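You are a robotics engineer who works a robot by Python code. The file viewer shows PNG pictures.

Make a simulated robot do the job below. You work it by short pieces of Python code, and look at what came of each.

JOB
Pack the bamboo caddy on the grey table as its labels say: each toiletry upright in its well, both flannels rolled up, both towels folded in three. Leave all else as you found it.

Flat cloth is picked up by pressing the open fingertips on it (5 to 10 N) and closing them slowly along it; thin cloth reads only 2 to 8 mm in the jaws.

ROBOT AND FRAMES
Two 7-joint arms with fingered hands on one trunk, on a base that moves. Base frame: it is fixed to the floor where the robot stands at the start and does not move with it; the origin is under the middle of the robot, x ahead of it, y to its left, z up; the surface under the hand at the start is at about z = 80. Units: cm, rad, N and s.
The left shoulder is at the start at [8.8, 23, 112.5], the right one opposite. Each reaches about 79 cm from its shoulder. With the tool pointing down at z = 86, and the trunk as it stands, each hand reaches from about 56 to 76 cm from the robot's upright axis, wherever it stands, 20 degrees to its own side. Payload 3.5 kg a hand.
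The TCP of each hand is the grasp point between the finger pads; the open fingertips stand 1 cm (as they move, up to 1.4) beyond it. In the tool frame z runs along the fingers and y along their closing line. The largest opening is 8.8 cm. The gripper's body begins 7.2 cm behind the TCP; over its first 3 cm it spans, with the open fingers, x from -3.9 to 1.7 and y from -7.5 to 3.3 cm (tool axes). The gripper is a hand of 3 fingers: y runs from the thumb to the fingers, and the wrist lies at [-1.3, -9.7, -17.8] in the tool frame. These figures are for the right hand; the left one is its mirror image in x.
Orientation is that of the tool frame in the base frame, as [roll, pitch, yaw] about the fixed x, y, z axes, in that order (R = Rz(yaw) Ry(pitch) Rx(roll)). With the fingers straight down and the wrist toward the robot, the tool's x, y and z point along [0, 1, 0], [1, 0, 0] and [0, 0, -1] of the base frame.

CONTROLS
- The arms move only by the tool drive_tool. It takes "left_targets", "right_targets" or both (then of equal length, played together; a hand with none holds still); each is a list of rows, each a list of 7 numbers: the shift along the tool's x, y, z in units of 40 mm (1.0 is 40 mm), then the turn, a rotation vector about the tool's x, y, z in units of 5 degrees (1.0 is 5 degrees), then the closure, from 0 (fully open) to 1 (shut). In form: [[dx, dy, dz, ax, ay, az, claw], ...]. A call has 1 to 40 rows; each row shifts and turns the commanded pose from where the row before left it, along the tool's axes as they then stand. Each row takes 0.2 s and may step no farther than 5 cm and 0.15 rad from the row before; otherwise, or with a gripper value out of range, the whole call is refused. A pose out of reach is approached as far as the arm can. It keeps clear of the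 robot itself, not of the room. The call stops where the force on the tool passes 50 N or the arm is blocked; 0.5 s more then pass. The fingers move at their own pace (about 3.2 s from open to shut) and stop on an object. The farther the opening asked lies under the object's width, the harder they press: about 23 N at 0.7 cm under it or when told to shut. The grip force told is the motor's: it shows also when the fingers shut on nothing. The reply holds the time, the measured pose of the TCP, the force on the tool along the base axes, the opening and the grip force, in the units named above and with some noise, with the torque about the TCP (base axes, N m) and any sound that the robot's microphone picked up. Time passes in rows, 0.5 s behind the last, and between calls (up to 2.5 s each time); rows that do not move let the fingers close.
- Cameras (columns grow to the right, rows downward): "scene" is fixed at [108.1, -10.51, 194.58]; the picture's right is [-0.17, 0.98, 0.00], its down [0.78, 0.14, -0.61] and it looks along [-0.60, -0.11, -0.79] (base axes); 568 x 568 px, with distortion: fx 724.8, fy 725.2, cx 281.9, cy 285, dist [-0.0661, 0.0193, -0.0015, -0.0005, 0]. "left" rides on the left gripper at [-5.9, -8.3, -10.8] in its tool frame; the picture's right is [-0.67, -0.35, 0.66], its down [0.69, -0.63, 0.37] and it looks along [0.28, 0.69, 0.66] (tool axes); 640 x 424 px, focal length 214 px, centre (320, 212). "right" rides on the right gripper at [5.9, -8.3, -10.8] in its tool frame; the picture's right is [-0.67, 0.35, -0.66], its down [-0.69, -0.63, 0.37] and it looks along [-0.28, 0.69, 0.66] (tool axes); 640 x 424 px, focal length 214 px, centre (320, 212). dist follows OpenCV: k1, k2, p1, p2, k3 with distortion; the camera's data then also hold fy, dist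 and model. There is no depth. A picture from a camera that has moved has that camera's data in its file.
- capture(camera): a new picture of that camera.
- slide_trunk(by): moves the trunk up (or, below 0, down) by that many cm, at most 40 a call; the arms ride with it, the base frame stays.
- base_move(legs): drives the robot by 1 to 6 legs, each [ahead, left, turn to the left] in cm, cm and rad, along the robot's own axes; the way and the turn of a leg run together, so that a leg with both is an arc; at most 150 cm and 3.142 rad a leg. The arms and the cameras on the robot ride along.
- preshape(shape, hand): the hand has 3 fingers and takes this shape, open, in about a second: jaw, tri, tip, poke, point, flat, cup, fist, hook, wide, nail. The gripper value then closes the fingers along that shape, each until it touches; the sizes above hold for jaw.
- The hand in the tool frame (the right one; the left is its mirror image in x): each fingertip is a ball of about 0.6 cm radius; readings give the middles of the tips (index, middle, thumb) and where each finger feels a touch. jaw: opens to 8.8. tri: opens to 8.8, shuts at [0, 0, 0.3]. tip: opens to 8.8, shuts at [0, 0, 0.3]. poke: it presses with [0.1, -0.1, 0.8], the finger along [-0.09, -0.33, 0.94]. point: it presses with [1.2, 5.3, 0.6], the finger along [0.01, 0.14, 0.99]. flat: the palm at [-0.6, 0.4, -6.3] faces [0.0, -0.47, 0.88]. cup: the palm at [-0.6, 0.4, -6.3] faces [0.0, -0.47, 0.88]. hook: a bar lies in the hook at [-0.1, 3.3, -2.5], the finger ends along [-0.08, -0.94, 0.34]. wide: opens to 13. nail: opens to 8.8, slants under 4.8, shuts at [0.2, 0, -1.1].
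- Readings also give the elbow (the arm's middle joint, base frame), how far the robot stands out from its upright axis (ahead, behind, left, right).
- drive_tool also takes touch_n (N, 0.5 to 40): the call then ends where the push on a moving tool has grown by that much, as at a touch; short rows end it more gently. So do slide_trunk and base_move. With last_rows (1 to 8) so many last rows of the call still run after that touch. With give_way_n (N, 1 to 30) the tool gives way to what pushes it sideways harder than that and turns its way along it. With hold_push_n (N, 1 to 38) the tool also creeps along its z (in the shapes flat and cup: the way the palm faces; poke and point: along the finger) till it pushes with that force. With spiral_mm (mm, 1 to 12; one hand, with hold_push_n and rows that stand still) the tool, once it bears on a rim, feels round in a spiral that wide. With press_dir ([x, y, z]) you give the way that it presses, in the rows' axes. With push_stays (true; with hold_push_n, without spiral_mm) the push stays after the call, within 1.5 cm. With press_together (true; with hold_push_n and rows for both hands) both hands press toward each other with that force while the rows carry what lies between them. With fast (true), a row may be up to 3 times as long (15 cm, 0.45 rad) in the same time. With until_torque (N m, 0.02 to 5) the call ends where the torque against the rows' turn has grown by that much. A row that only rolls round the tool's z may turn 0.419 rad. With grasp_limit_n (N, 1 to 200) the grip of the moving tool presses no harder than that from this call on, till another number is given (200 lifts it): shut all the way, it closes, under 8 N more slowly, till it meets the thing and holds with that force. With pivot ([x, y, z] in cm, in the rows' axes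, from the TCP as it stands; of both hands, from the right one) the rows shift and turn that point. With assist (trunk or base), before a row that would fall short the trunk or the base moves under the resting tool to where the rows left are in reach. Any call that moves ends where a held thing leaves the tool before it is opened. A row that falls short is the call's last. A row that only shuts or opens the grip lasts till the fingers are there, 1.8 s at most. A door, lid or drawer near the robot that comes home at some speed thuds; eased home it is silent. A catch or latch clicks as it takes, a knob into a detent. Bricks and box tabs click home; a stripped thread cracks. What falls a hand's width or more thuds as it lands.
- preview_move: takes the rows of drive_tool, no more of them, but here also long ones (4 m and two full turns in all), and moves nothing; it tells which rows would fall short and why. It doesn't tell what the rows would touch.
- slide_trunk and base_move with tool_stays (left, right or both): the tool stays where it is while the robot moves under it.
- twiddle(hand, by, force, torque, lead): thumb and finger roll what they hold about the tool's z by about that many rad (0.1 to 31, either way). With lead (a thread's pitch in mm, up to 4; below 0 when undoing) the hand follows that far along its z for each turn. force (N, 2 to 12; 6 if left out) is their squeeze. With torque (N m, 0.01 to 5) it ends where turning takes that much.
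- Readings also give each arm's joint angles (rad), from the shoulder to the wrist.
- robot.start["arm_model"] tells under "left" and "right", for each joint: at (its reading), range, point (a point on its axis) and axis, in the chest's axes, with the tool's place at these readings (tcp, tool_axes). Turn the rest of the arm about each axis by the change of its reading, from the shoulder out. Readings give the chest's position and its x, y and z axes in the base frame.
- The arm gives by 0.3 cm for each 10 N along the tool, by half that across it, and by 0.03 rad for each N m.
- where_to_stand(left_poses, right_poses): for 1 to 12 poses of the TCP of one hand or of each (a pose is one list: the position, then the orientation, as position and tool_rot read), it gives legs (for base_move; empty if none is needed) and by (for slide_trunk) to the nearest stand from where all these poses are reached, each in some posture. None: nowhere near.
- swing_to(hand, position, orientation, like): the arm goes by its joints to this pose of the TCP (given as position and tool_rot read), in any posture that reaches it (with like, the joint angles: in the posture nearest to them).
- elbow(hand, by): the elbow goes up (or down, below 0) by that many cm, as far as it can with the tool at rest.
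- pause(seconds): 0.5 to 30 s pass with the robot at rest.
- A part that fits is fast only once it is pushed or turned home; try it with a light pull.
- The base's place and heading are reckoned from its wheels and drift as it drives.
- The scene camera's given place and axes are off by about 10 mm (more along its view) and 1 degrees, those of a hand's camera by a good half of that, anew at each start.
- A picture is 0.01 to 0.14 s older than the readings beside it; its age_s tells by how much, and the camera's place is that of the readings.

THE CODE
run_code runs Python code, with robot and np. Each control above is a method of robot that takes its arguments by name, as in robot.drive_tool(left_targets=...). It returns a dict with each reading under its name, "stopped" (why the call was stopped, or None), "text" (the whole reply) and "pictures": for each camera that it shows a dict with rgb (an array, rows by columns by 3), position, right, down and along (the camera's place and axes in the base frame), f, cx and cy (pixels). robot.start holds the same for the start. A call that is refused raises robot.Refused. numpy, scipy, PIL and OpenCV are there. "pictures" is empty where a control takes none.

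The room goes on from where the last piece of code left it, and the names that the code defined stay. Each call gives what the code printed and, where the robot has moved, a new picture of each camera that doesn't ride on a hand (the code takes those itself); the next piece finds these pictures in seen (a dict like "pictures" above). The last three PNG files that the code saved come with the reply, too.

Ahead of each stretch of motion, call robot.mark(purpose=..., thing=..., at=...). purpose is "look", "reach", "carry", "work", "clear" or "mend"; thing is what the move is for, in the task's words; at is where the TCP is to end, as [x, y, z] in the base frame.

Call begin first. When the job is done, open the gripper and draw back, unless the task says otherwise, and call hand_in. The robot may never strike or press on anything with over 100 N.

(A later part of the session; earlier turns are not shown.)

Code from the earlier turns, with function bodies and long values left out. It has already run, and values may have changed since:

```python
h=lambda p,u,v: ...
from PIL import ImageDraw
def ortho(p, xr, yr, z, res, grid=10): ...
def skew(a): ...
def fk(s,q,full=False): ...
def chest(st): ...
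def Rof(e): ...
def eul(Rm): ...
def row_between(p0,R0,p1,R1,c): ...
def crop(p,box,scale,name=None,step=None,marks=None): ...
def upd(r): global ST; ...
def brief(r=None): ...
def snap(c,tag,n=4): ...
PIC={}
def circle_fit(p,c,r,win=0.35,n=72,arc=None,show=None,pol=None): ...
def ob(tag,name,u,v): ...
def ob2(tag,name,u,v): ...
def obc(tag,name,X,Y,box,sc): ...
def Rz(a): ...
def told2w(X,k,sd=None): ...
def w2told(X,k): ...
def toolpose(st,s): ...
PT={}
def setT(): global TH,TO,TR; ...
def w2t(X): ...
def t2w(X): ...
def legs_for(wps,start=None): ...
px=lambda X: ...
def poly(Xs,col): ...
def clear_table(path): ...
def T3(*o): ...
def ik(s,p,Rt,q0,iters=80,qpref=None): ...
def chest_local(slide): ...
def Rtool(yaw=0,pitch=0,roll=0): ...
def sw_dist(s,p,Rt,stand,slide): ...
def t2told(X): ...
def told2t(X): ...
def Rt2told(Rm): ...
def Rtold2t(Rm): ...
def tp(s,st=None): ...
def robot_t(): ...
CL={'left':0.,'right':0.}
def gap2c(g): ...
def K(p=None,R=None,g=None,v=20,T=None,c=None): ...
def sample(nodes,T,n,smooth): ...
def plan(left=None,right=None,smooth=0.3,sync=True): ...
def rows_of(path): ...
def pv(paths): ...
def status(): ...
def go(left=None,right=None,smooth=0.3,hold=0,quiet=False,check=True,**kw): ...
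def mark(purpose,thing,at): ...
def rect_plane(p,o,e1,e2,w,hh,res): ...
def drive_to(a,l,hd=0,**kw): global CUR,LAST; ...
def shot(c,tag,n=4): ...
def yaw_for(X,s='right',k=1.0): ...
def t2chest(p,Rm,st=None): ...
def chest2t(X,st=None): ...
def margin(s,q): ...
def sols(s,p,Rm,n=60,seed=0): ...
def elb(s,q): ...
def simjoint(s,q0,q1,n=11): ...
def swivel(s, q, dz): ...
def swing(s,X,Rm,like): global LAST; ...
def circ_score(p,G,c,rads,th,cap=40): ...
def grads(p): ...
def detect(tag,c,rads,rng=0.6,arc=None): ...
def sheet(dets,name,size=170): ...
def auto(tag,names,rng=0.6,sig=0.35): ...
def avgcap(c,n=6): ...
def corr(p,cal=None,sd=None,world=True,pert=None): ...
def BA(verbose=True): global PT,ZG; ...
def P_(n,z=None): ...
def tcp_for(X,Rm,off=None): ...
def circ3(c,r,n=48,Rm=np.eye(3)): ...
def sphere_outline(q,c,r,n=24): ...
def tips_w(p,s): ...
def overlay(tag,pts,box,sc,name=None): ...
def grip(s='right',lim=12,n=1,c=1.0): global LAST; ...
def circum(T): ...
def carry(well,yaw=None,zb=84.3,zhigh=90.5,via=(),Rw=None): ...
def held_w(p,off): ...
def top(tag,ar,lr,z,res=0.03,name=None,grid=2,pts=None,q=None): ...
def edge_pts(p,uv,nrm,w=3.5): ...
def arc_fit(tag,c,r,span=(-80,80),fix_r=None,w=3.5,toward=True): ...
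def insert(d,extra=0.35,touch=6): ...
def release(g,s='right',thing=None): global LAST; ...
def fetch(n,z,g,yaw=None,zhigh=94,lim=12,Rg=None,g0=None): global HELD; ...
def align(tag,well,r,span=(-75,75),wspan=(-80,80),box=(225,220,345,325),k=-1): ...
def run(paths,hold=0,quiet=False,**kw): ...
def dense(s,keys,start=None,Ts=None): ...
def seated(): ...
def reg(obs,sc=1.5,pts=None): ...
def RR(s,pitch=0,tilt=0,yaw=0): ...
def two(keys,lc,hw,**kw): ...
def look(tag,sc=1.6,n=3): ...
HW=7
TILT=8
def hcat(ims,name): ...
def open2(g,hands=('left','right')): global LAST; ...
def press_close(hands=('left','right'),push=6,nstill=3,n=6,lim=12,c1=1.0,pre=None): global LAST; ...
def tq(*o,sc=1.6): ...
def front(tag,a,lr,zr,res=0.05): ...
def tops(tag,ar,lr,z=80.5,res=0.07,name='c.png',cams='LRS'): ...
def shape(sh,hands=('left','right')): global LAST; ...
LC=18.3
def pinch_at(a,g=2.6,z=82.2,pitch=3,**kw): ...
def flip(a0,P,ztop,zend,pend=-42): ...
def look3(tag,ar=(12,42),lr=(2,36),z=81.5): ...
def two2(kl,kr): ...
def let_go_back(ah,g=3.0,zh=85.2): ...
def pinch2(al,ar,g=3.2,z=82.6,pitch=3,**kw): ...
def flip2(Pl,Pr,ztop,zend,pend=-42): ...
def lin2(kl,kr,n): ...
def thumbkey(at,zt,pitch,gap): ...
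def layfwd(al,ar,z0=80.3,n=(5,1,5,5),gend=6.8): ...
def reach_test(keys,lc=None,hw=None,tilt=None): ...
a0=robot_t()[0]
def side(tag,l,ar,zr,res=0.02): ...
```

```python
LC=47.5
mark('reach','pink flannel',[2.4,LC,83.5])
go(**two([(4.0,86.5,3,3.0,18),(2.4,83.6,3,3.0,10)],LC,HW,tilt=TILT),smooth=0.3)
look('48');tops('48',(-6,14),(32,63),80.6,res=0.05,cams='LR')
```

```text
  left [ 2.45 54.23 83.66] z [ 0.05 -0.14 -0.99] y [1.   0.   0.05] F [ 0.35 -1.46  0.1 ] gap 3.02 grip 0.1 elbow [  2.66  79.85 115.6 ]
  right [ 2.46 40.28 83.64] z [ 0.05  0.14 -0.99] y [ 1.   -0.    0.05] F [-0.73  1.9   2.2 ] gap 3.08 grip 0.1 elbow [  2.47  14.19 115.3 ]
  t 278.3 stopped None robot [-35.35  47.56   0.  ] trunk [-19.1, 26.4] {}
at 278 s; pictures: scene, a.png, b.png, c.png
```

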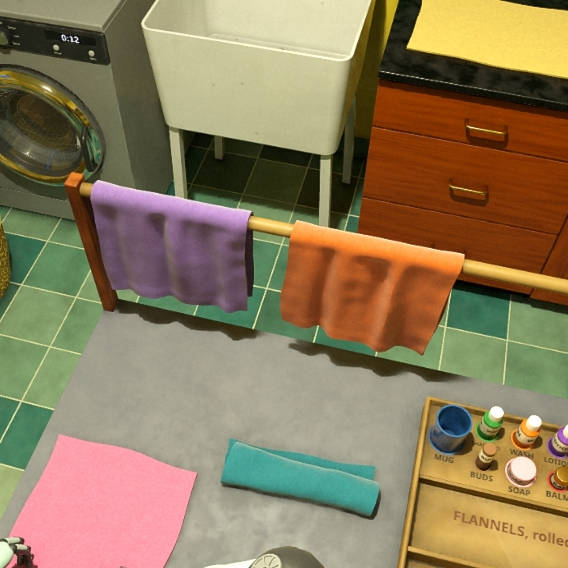

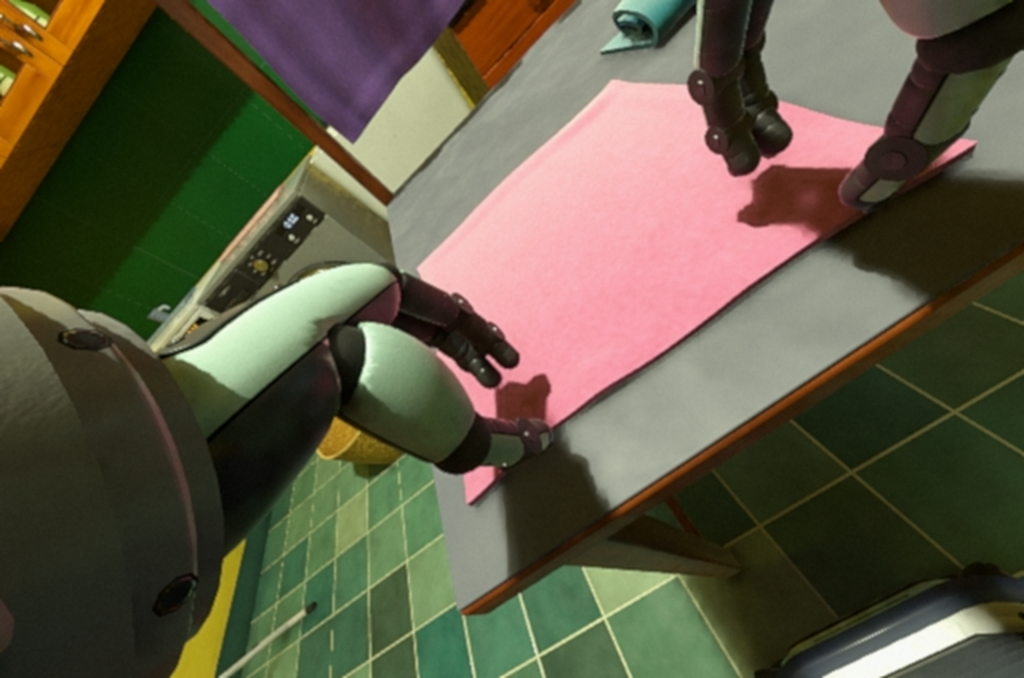

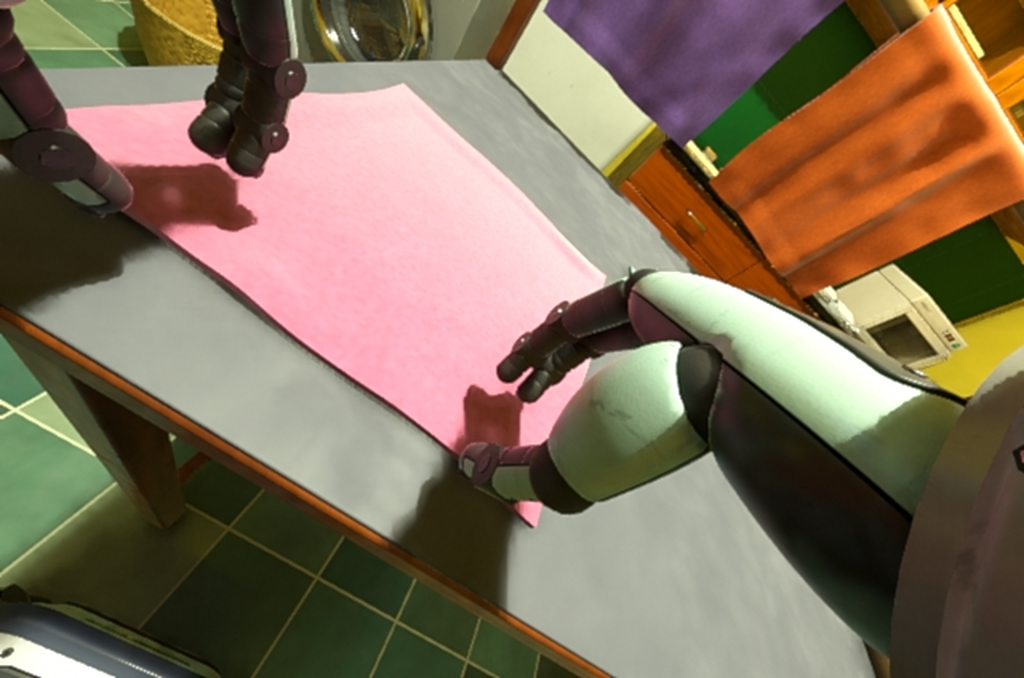

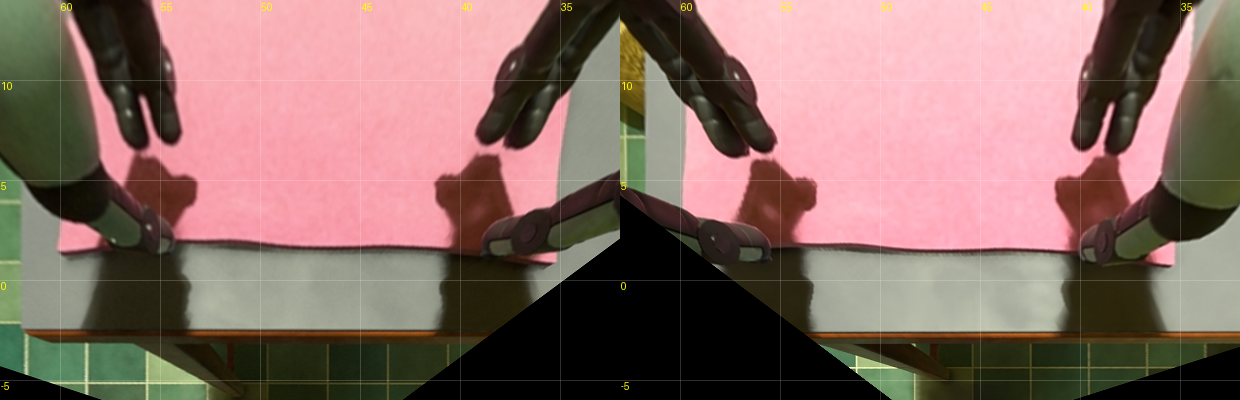

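```python
mark('reach','pink flannel',[2.7,LC,81.3])
go(**two2([(2.75,82.0,3,3.0,5)],[(2.55,82.0,3,3.0,5)]),smooth=0.15,quiet=True)
press_close(nstill=5,n=6,lim=15)
def look4(tag,ar,z=81.0,lr=None,cams='LR'):
    look(tag);crop(PIC['L'+tag],(250,0,640,340),2.6,'a.png',20);crop(PIC['R'+tag],(0,0,390,360),2.6,'b.png',20);tops(tag,ar,lr or (LC-16,LC+16),z,res=0.05 if len(cams)<3 else 0.07,cams=cams)
look4('49',(-4,14))
```

```text
left [ 2.8  54.42 81.17] z [ 0.06 -0.14 -0.99] y [1.   0.   0.06] F [0.18 0.13 6.9 ] gap 0.73 grip 15.1 elbow [  2.28  81.51 111.2 ]
  right [ 2.58 40.6  81.14] z [ 0.06  0.14 -0.99] y [ 1.   -0.    0.06] F [-0.94  1.97  8.3 ] gap 0.7 grip 15.0 elbow [  2.29  13.45 110.89]
  t 283.9 stopped None robot [-35.35  47.56   0.  ] trunk [-19.1, 26.4] {'left_mean force': [0.13, 0.41, 3.66], 'right_mean force': [0.32, -0.99, 3.68]}
at 284 s; pictures: scene, a.png, b.png, c.png
```

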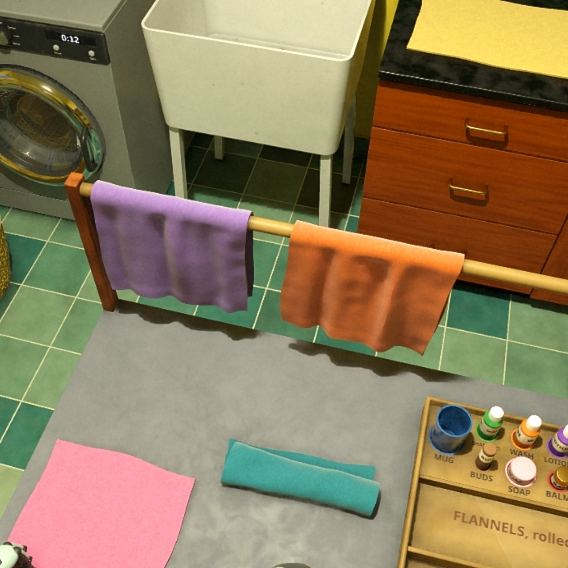

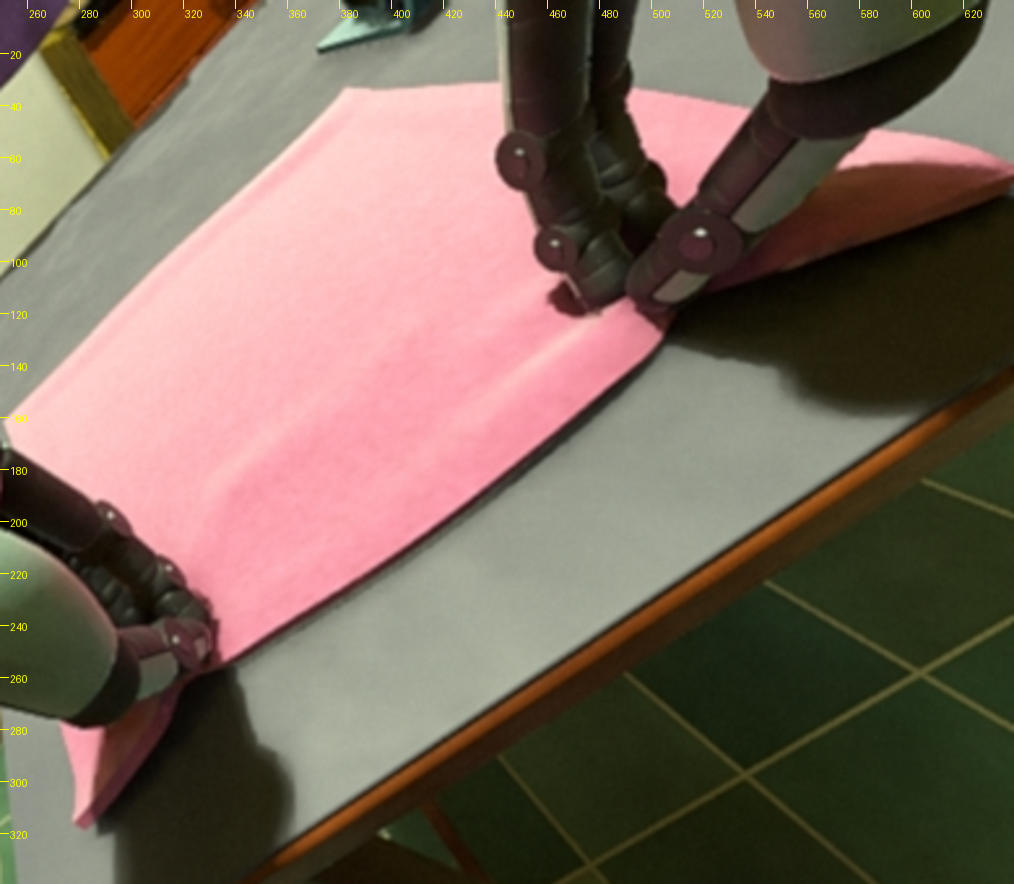

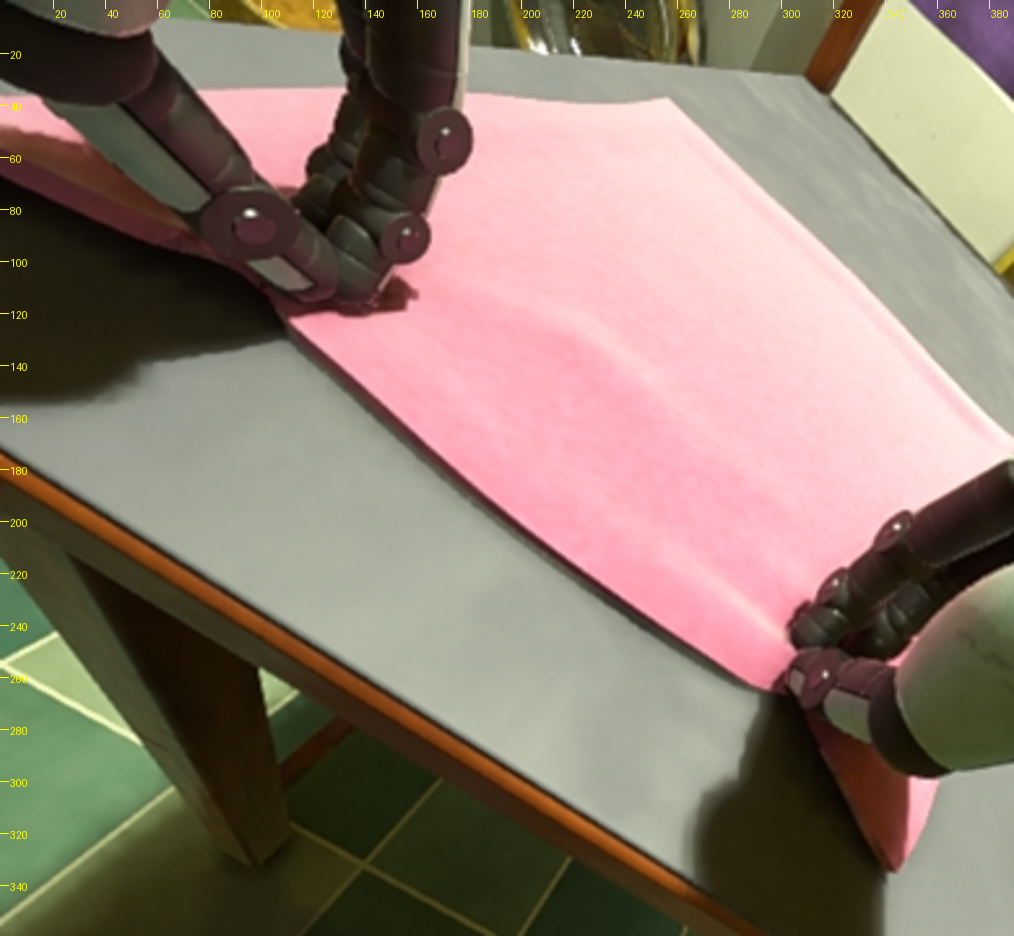

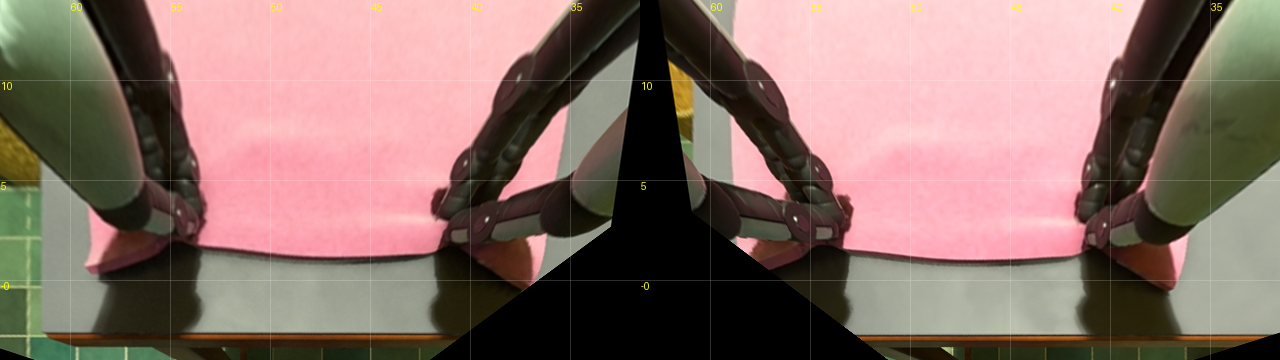

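```python
mark('work','pink flannel',[9.8,LC,82.7])
flip2(9.9,9.7,84.4,82.3)
look4('50',(0,18),81.5)
```

```text
left [ 9.9  54.47 82.37] z [-0.67 -0.14 -0.73] y [ 0.74 -0.   -0.67] F [ 1.74 -0.11  1.1 ] gap 0.59 grip 14.7 elbow [  2.3   81.41 114.3 ]
  right [ 9.72 40.54 82.43] z [-0.66  0.14 -0.74] y [ 0.74  0.   -0.67] F [-1.44  1.89  2.  ] gap 0.5 grip 15.2 elbow [  2.21  13.33 114.1 ]
  t 286.9 stopped None robot [-35.35  47.56   0.  ] trunk [-19.1, 26.4] {}
at 287 s; pictures: scene, a.png, b.png, c.png
```

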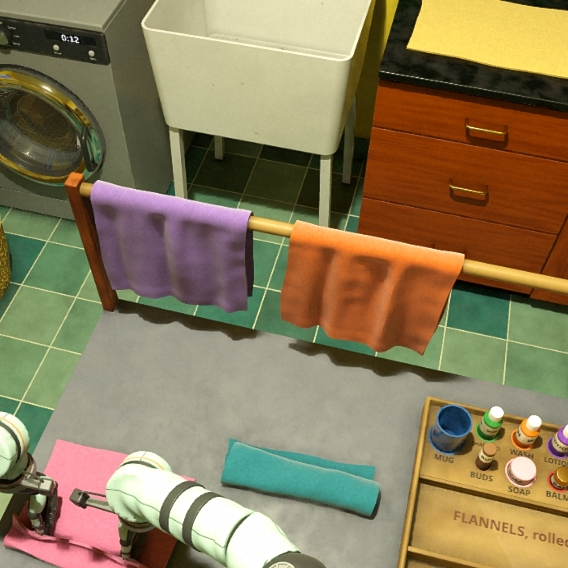

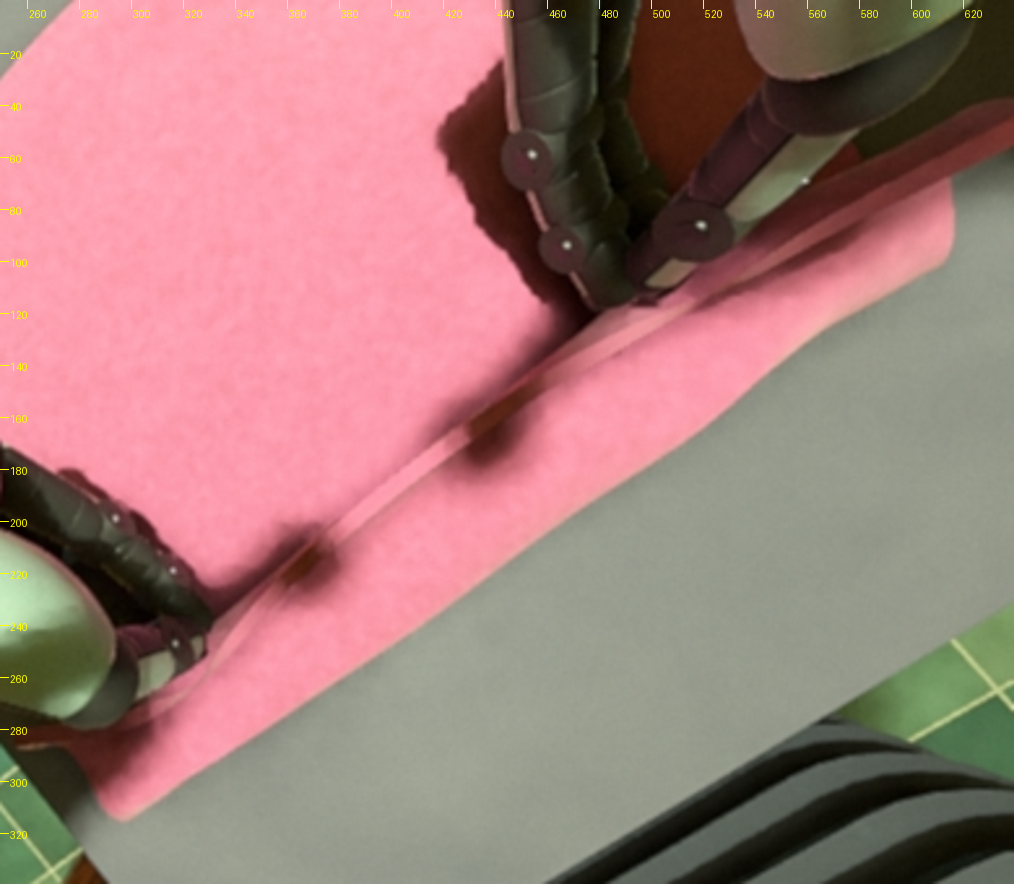

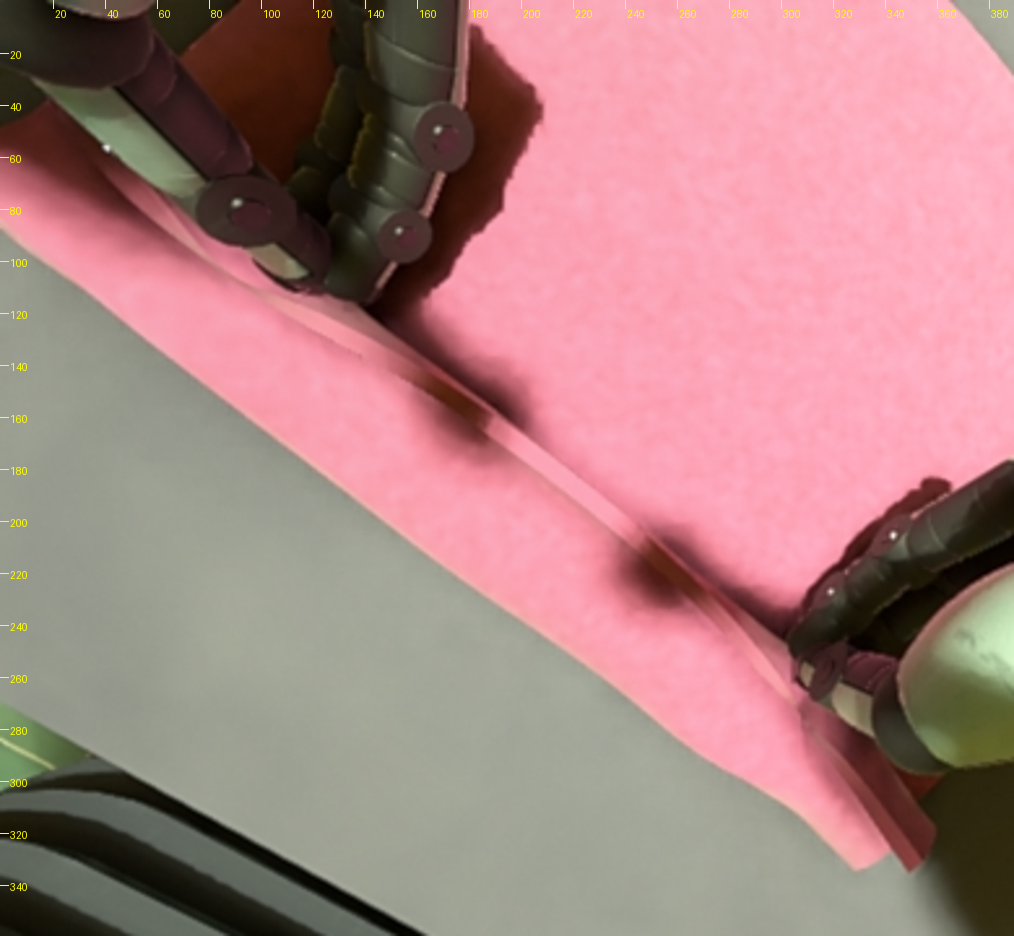

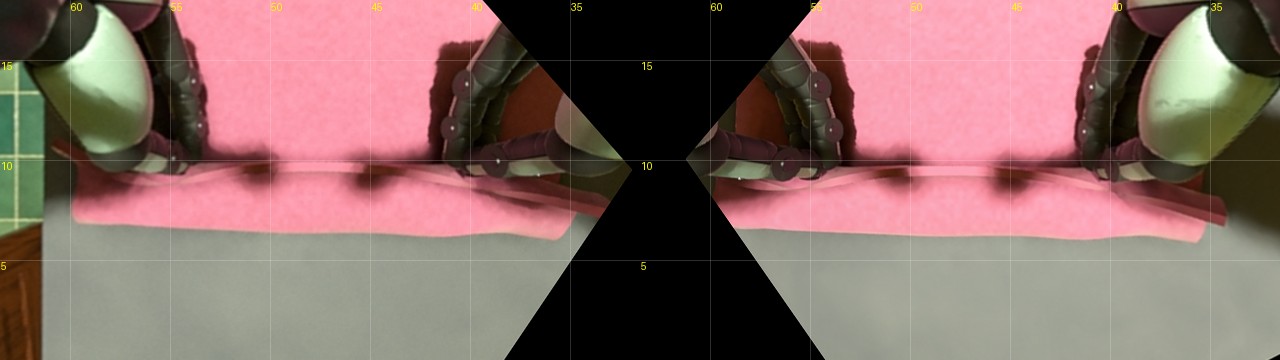

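```python
def let_go_fwd(ahl,ahr,g=3.2,zh=85.4,fw=2.4,ztop=86.8,pitch=3):
    ks={}
    for s,sg,ah in(('left',1,ahl),('right',-1,ahr)):
        p,Rm=tp(s);L=LC+sg*HW
        ks[s]=[K([p[0]+.1,L,p[2]+.35],Rm,g=1.8,T=0.5),K([p[0]+fw,L,p[2]+1.3],RR(s,-34,TILT),v=5),K([p[0]+fw+.3,L,ztop],RR(s,-20,TILT),g=g,v=9),K([ah+.5,L,ztop],RR(s,0,TILT),v=11),K([ah,L,zh],RR(s,pitch,TILT),v=8)]
    go(**ks,smooth=0.3,hold=0)
mark('clear','pink flannel',[7,LC,85.4])
let_go_fwd(7.3,7.0)
look4('51',(0,18),81.5)
```

```text
left [ 7.32 54.48 85.4 ] z [ 0.05 -0.14 -0.99] y [ 1.   -0.    0.05] F [ 0.5  -1.74  1.8 ] gap 3.25 grip 0.1 elbow [  1.51  82.5  116.9 ]
  right [ 7.   40.46 85.45] z [ 0.05  0.14 -0.99] y [ 1.   -0.    0.05] F [ 0.31 -0.05  1.5 ] gap 3.14 grip 0.0 elbow [  1.51  12.1  116.2 ]
  t 290.3 stopped None robot [-35.35  47.56   0.  ] trunk [-19.1, 26.4] {}
at 290 s; pictures: scene, a.png, b.png, c.png
```

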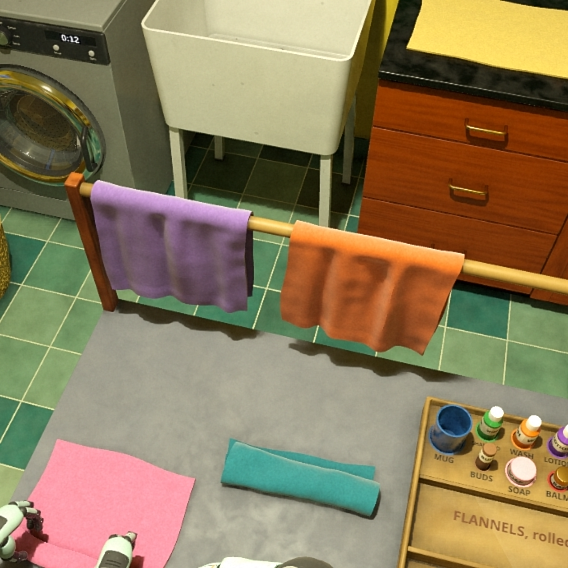

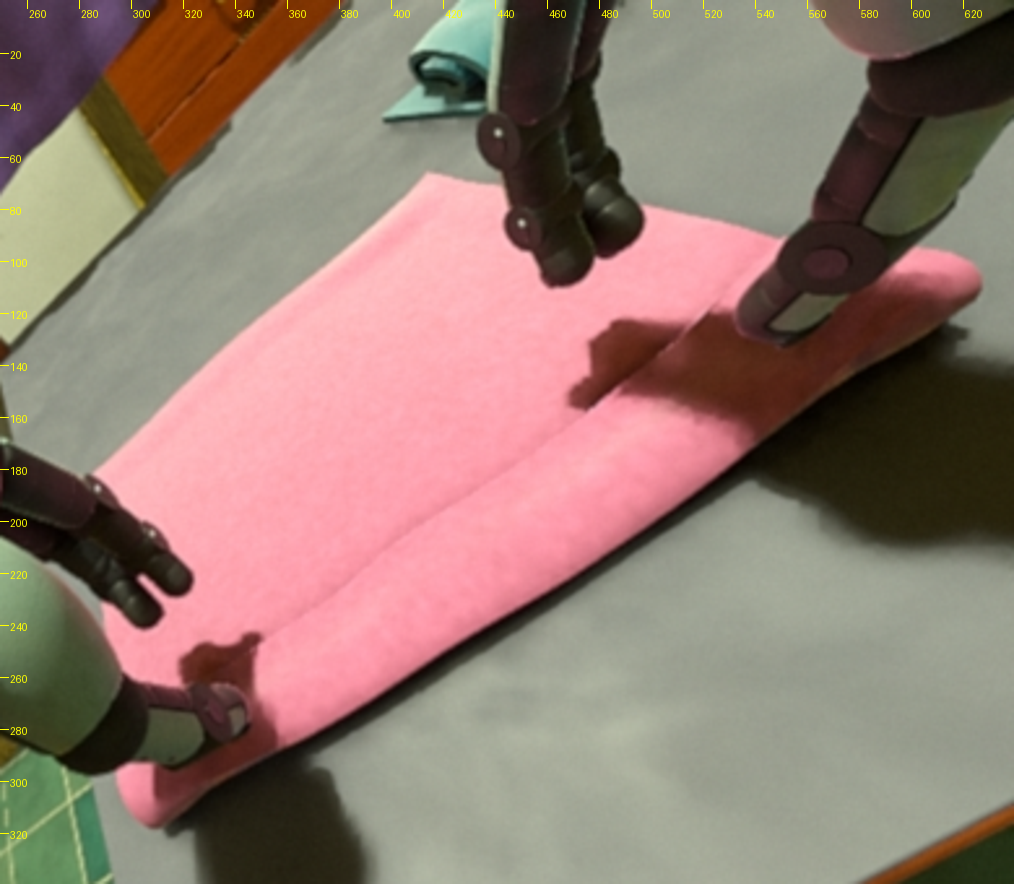

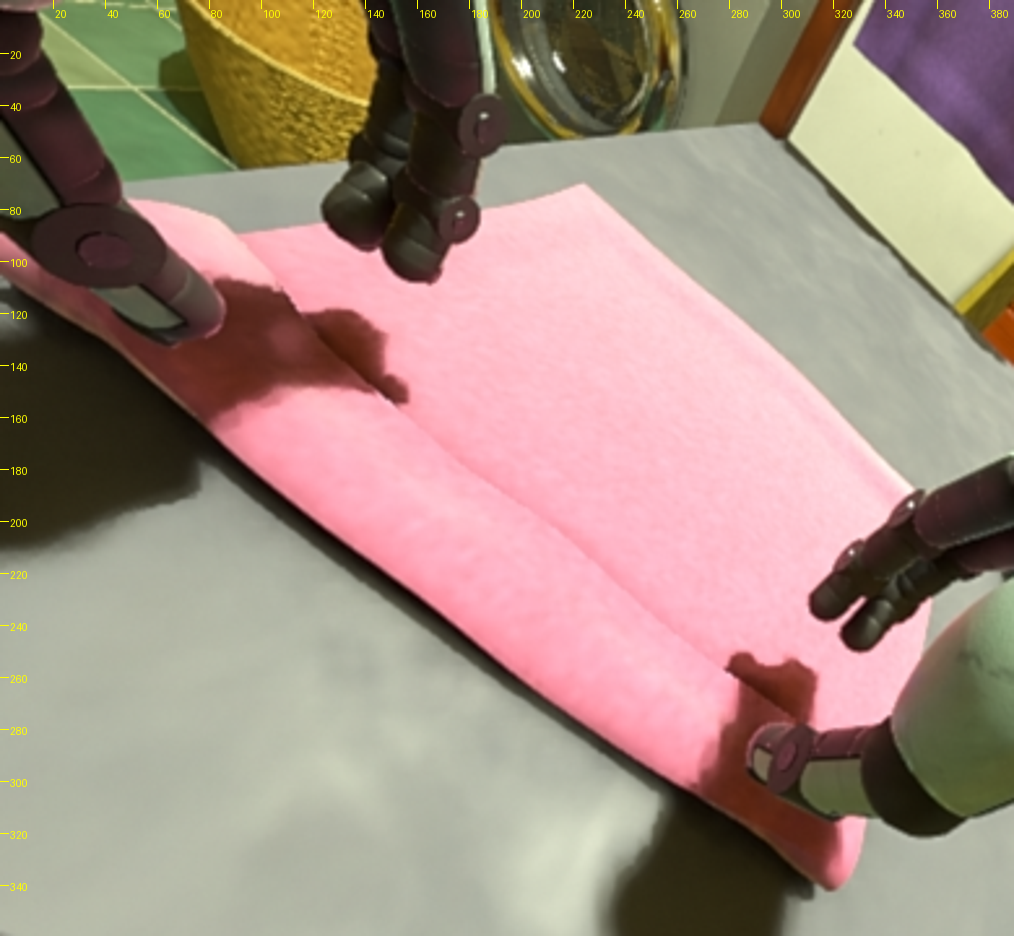

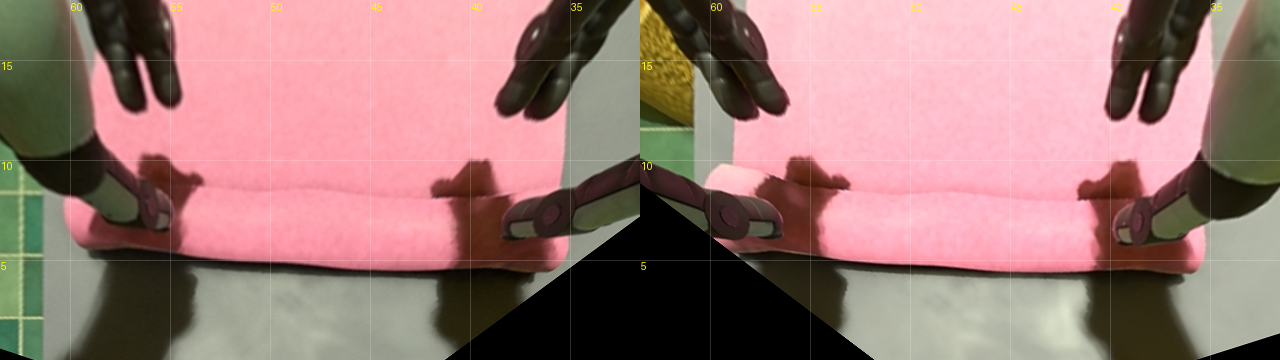

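```python
mark('reach','pink flannel',[5.5,LC,81.5])
pinch2(5.85,5.2,g=3.2,z=82.5,nstill=5)
look4('52',(0,18),81.5)
```

```text
left [ 5.98 54.42 81.42] z [ 0.05 -0.14 -0.99] y [ 1.   -0.    0.05] F [-0.51 -0.59  7.2 ] gap 0.84 grip 14.9 elbow [  2.13  81.79 113.3 ]
  right [ 5.23 40.7  81.42] z [ 0.05  0.14 -0.99] y [ 1.   -0.    0.05] F [-1.19  2.23  5.6 ] gap 0.9 grip 14.8 elbow [  2.23  13.24 112.7 ]
  t 298.0 stopped None robot [-35.35  47.56   0.  ] trunk [-19.1, 26.4] {'left_mean force': [2.09, 0.21, 3.68], 'right_mean force': [0.72, -1.2, 3.83]}
at 298 s; pictures: scene, a.png, b.png, c.png
```

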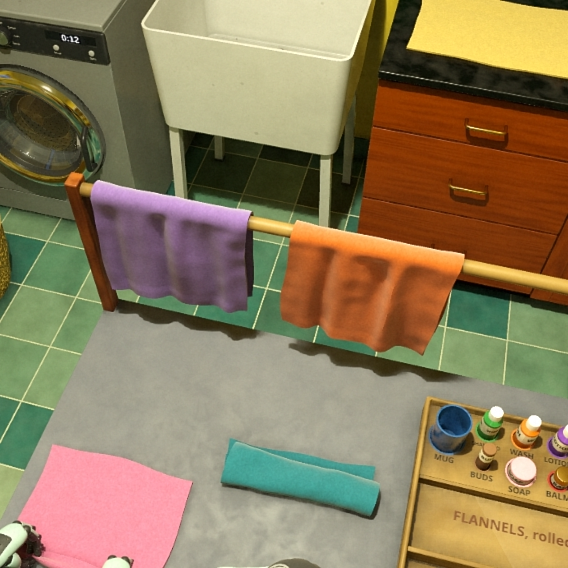

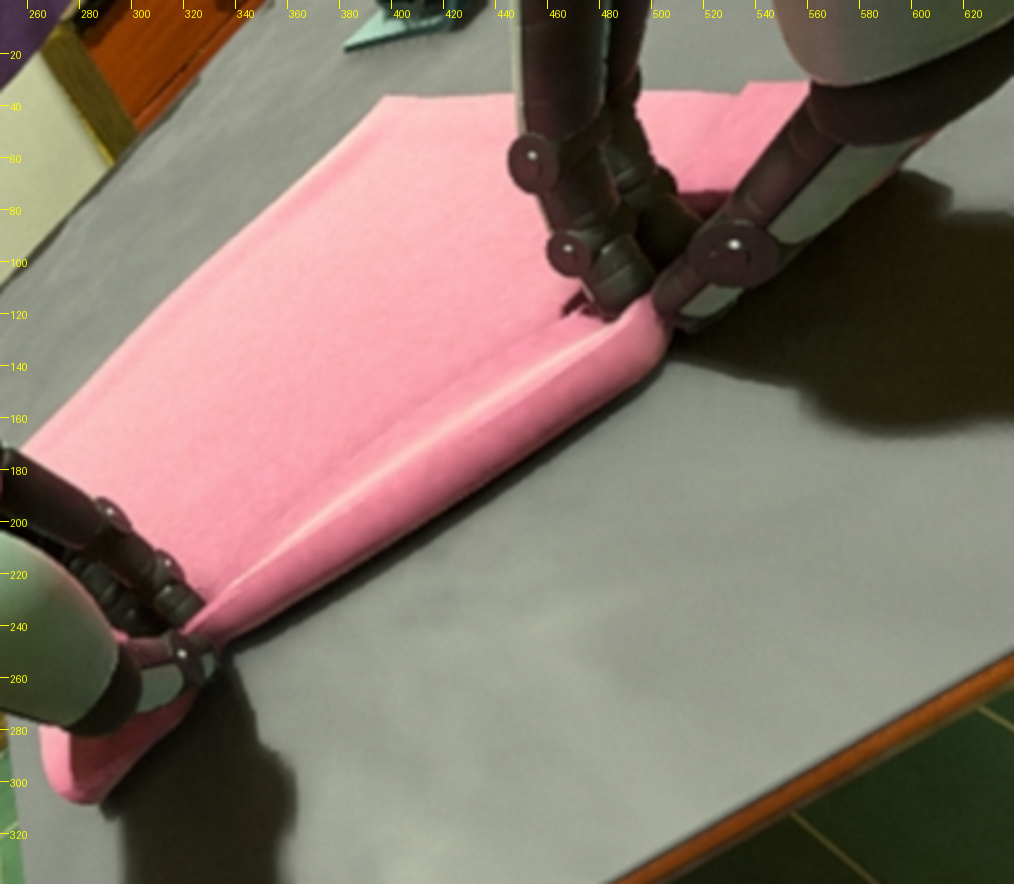

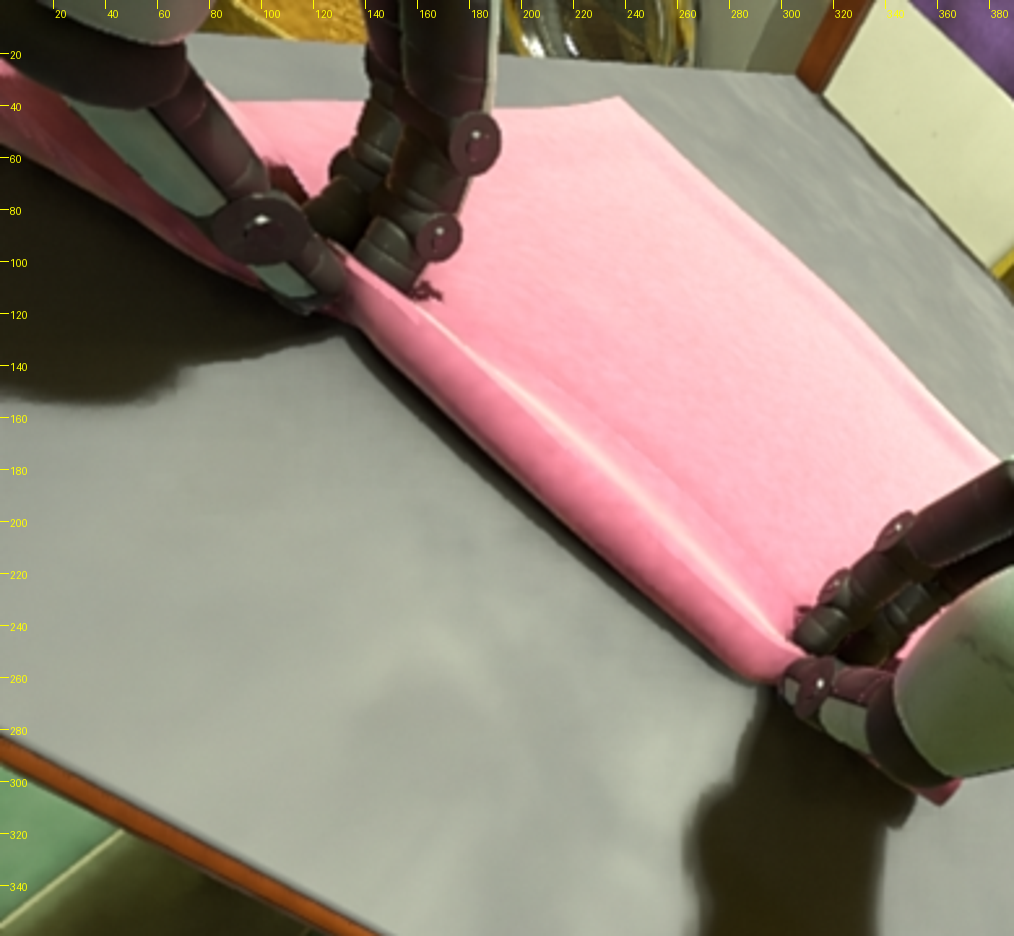

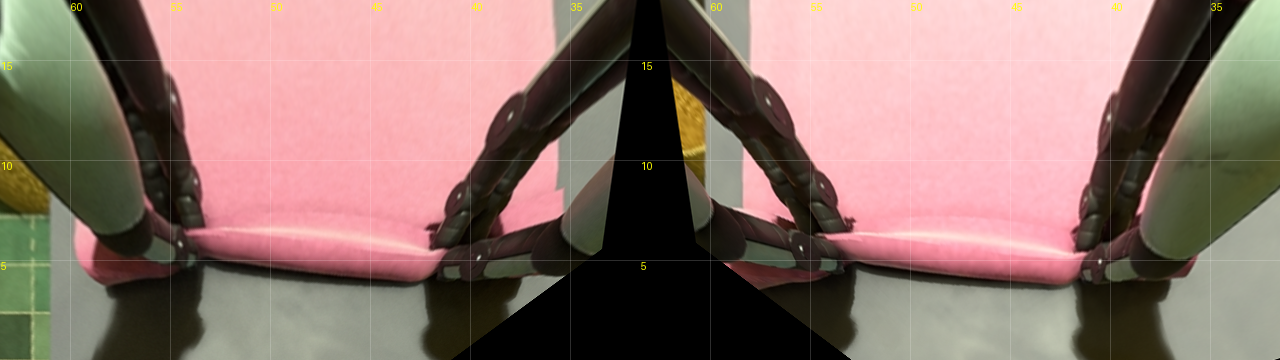

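```python
mark('work','pink flannel',[12.4,LC,82.8])
flip2(12.6,12.1,84.7,82.5)
look4('53',(3,21),81.5)
```

```text
left [12.52 54.43 82.52] z [-0.66 -0.14 -0.74] y [ 0.74  0.   -0.67] F [ 0.74 -0.79  1.5 ] gap 0.67 grip 15.5 elbow [  2.73  80.07 114.6 ]
  right [12.06 40.51 82.66] z [-0.67  0.14 -0.73] y [ 0.74  0.   -0.67] F [-2.13  1.77  4.6 ] gap 0.45 grip 15.3 elbow [  2.64  14.42 114.4 ]
  t 301.1 stopped None robot [-35.35  47.56   0.  ] trunk [-19.1, 26.4] {}
at 301 s; pictures: scene, a.png, b.png, c.png
```

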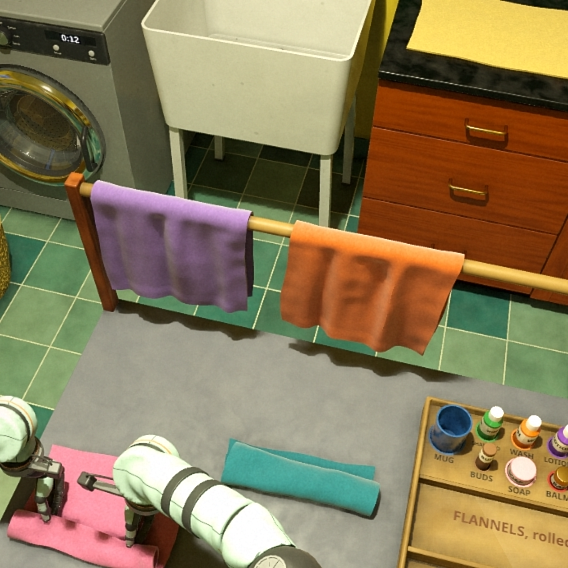

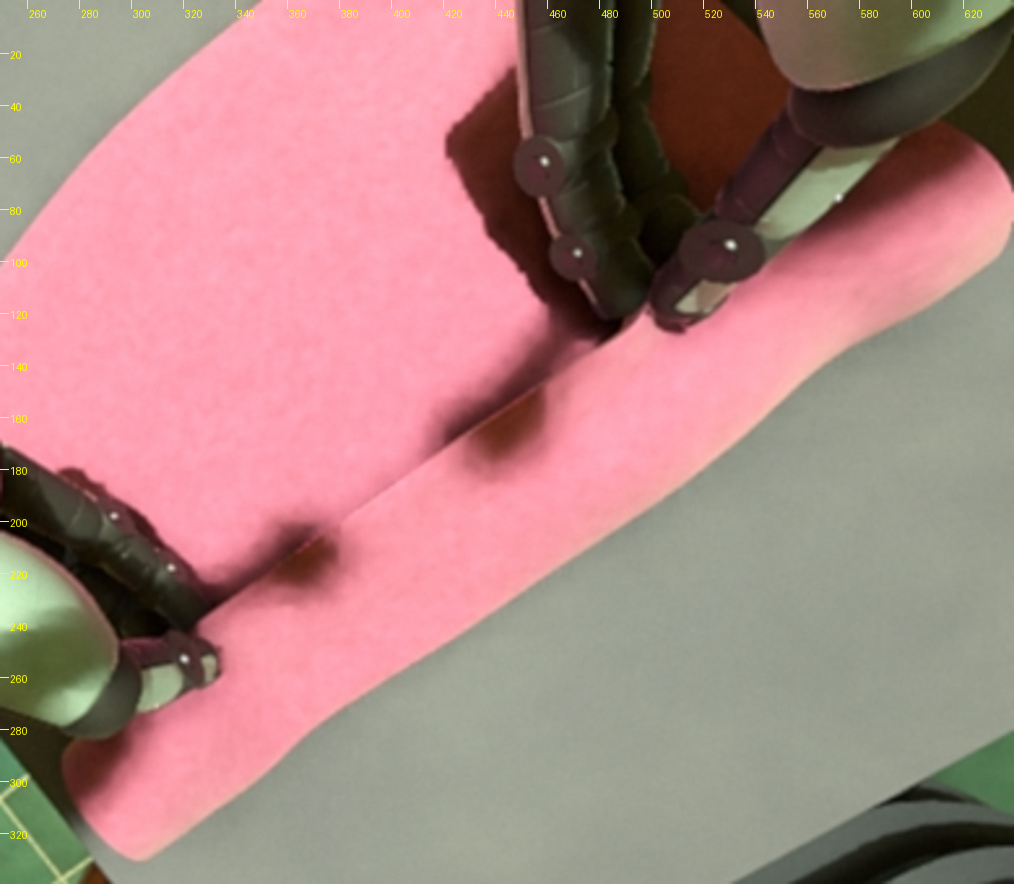

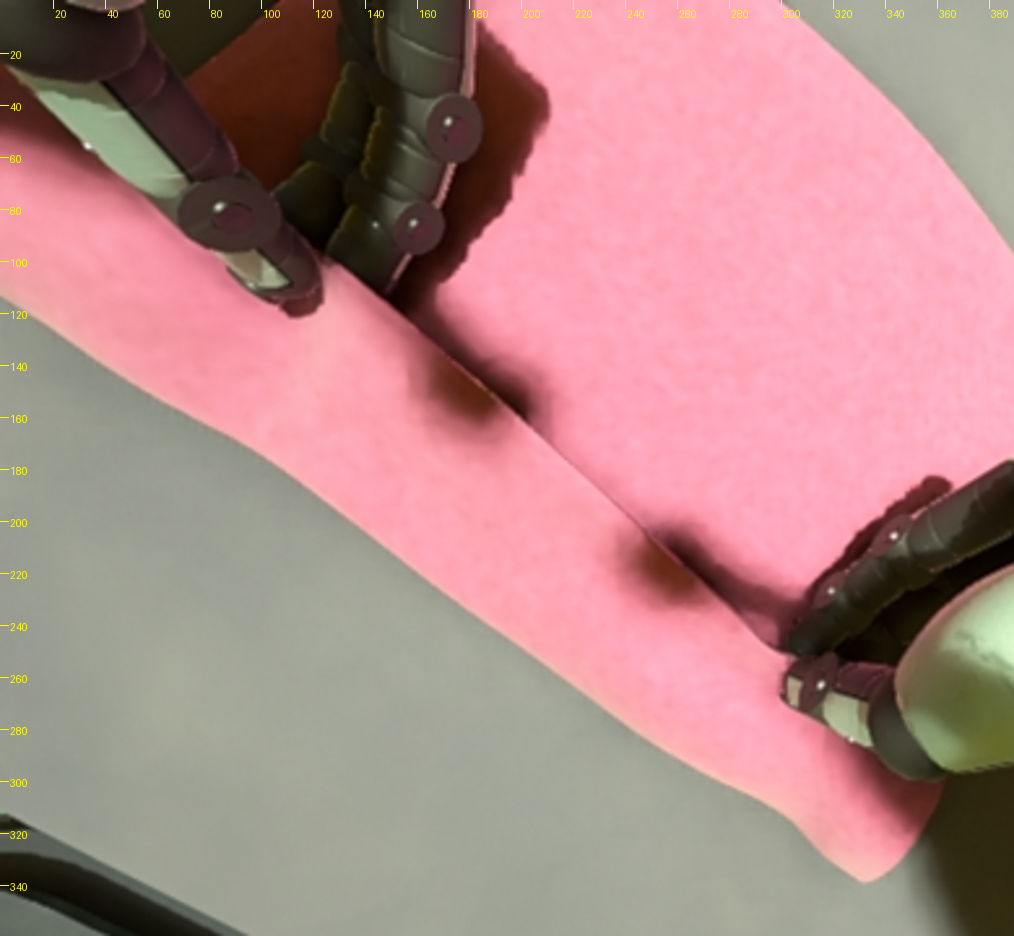

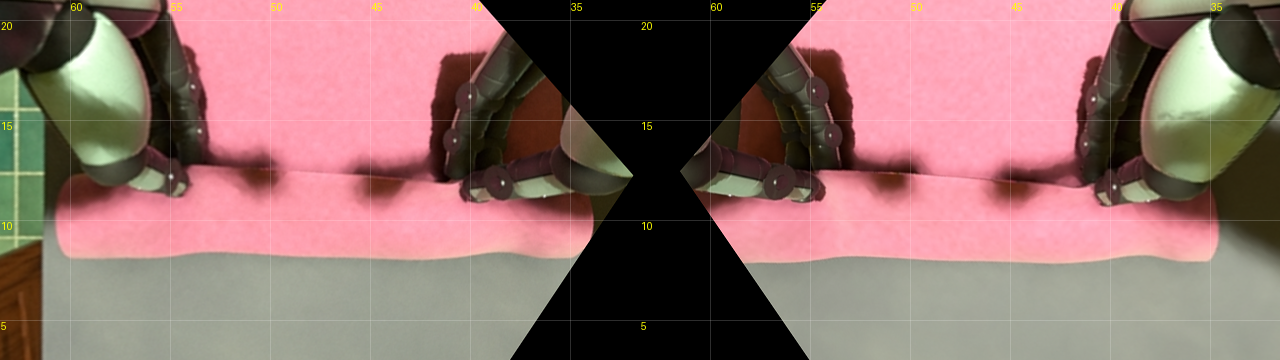

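```python
mark('clear','pink flannel',[8.8,LC,85.6])
let_go_fwd(8.9,8.7,fw=1.2,zh=85.6,ztop=86.8)
look4('54',(3,21),81.5)
```

```text
left [ 8.88 54.46 85.62] z [ 0.05 -0.14 -0.99] y [ 1.   -0.    0.05] F [-1.2  -0.71 -0.4 ] gap 2.91 grip 0.0 elbow [  1.44  82.28 118.1 ]
  right [ 8.72 40.49 85.46] z [ 0.05  0.14 -0.99] y [1.   0.   0.05] F [0.38 0.77 1.8 ] gap 3.02 grip 0.1 elbow [  1.44  12.49 117.5 ]
  t 304.4 stopped None robot [-35.35  47.56   0.  ] trunk [-19.1, 26.4] {}
at 304 s; pictures: scene, a.png, b.png, c.png
```

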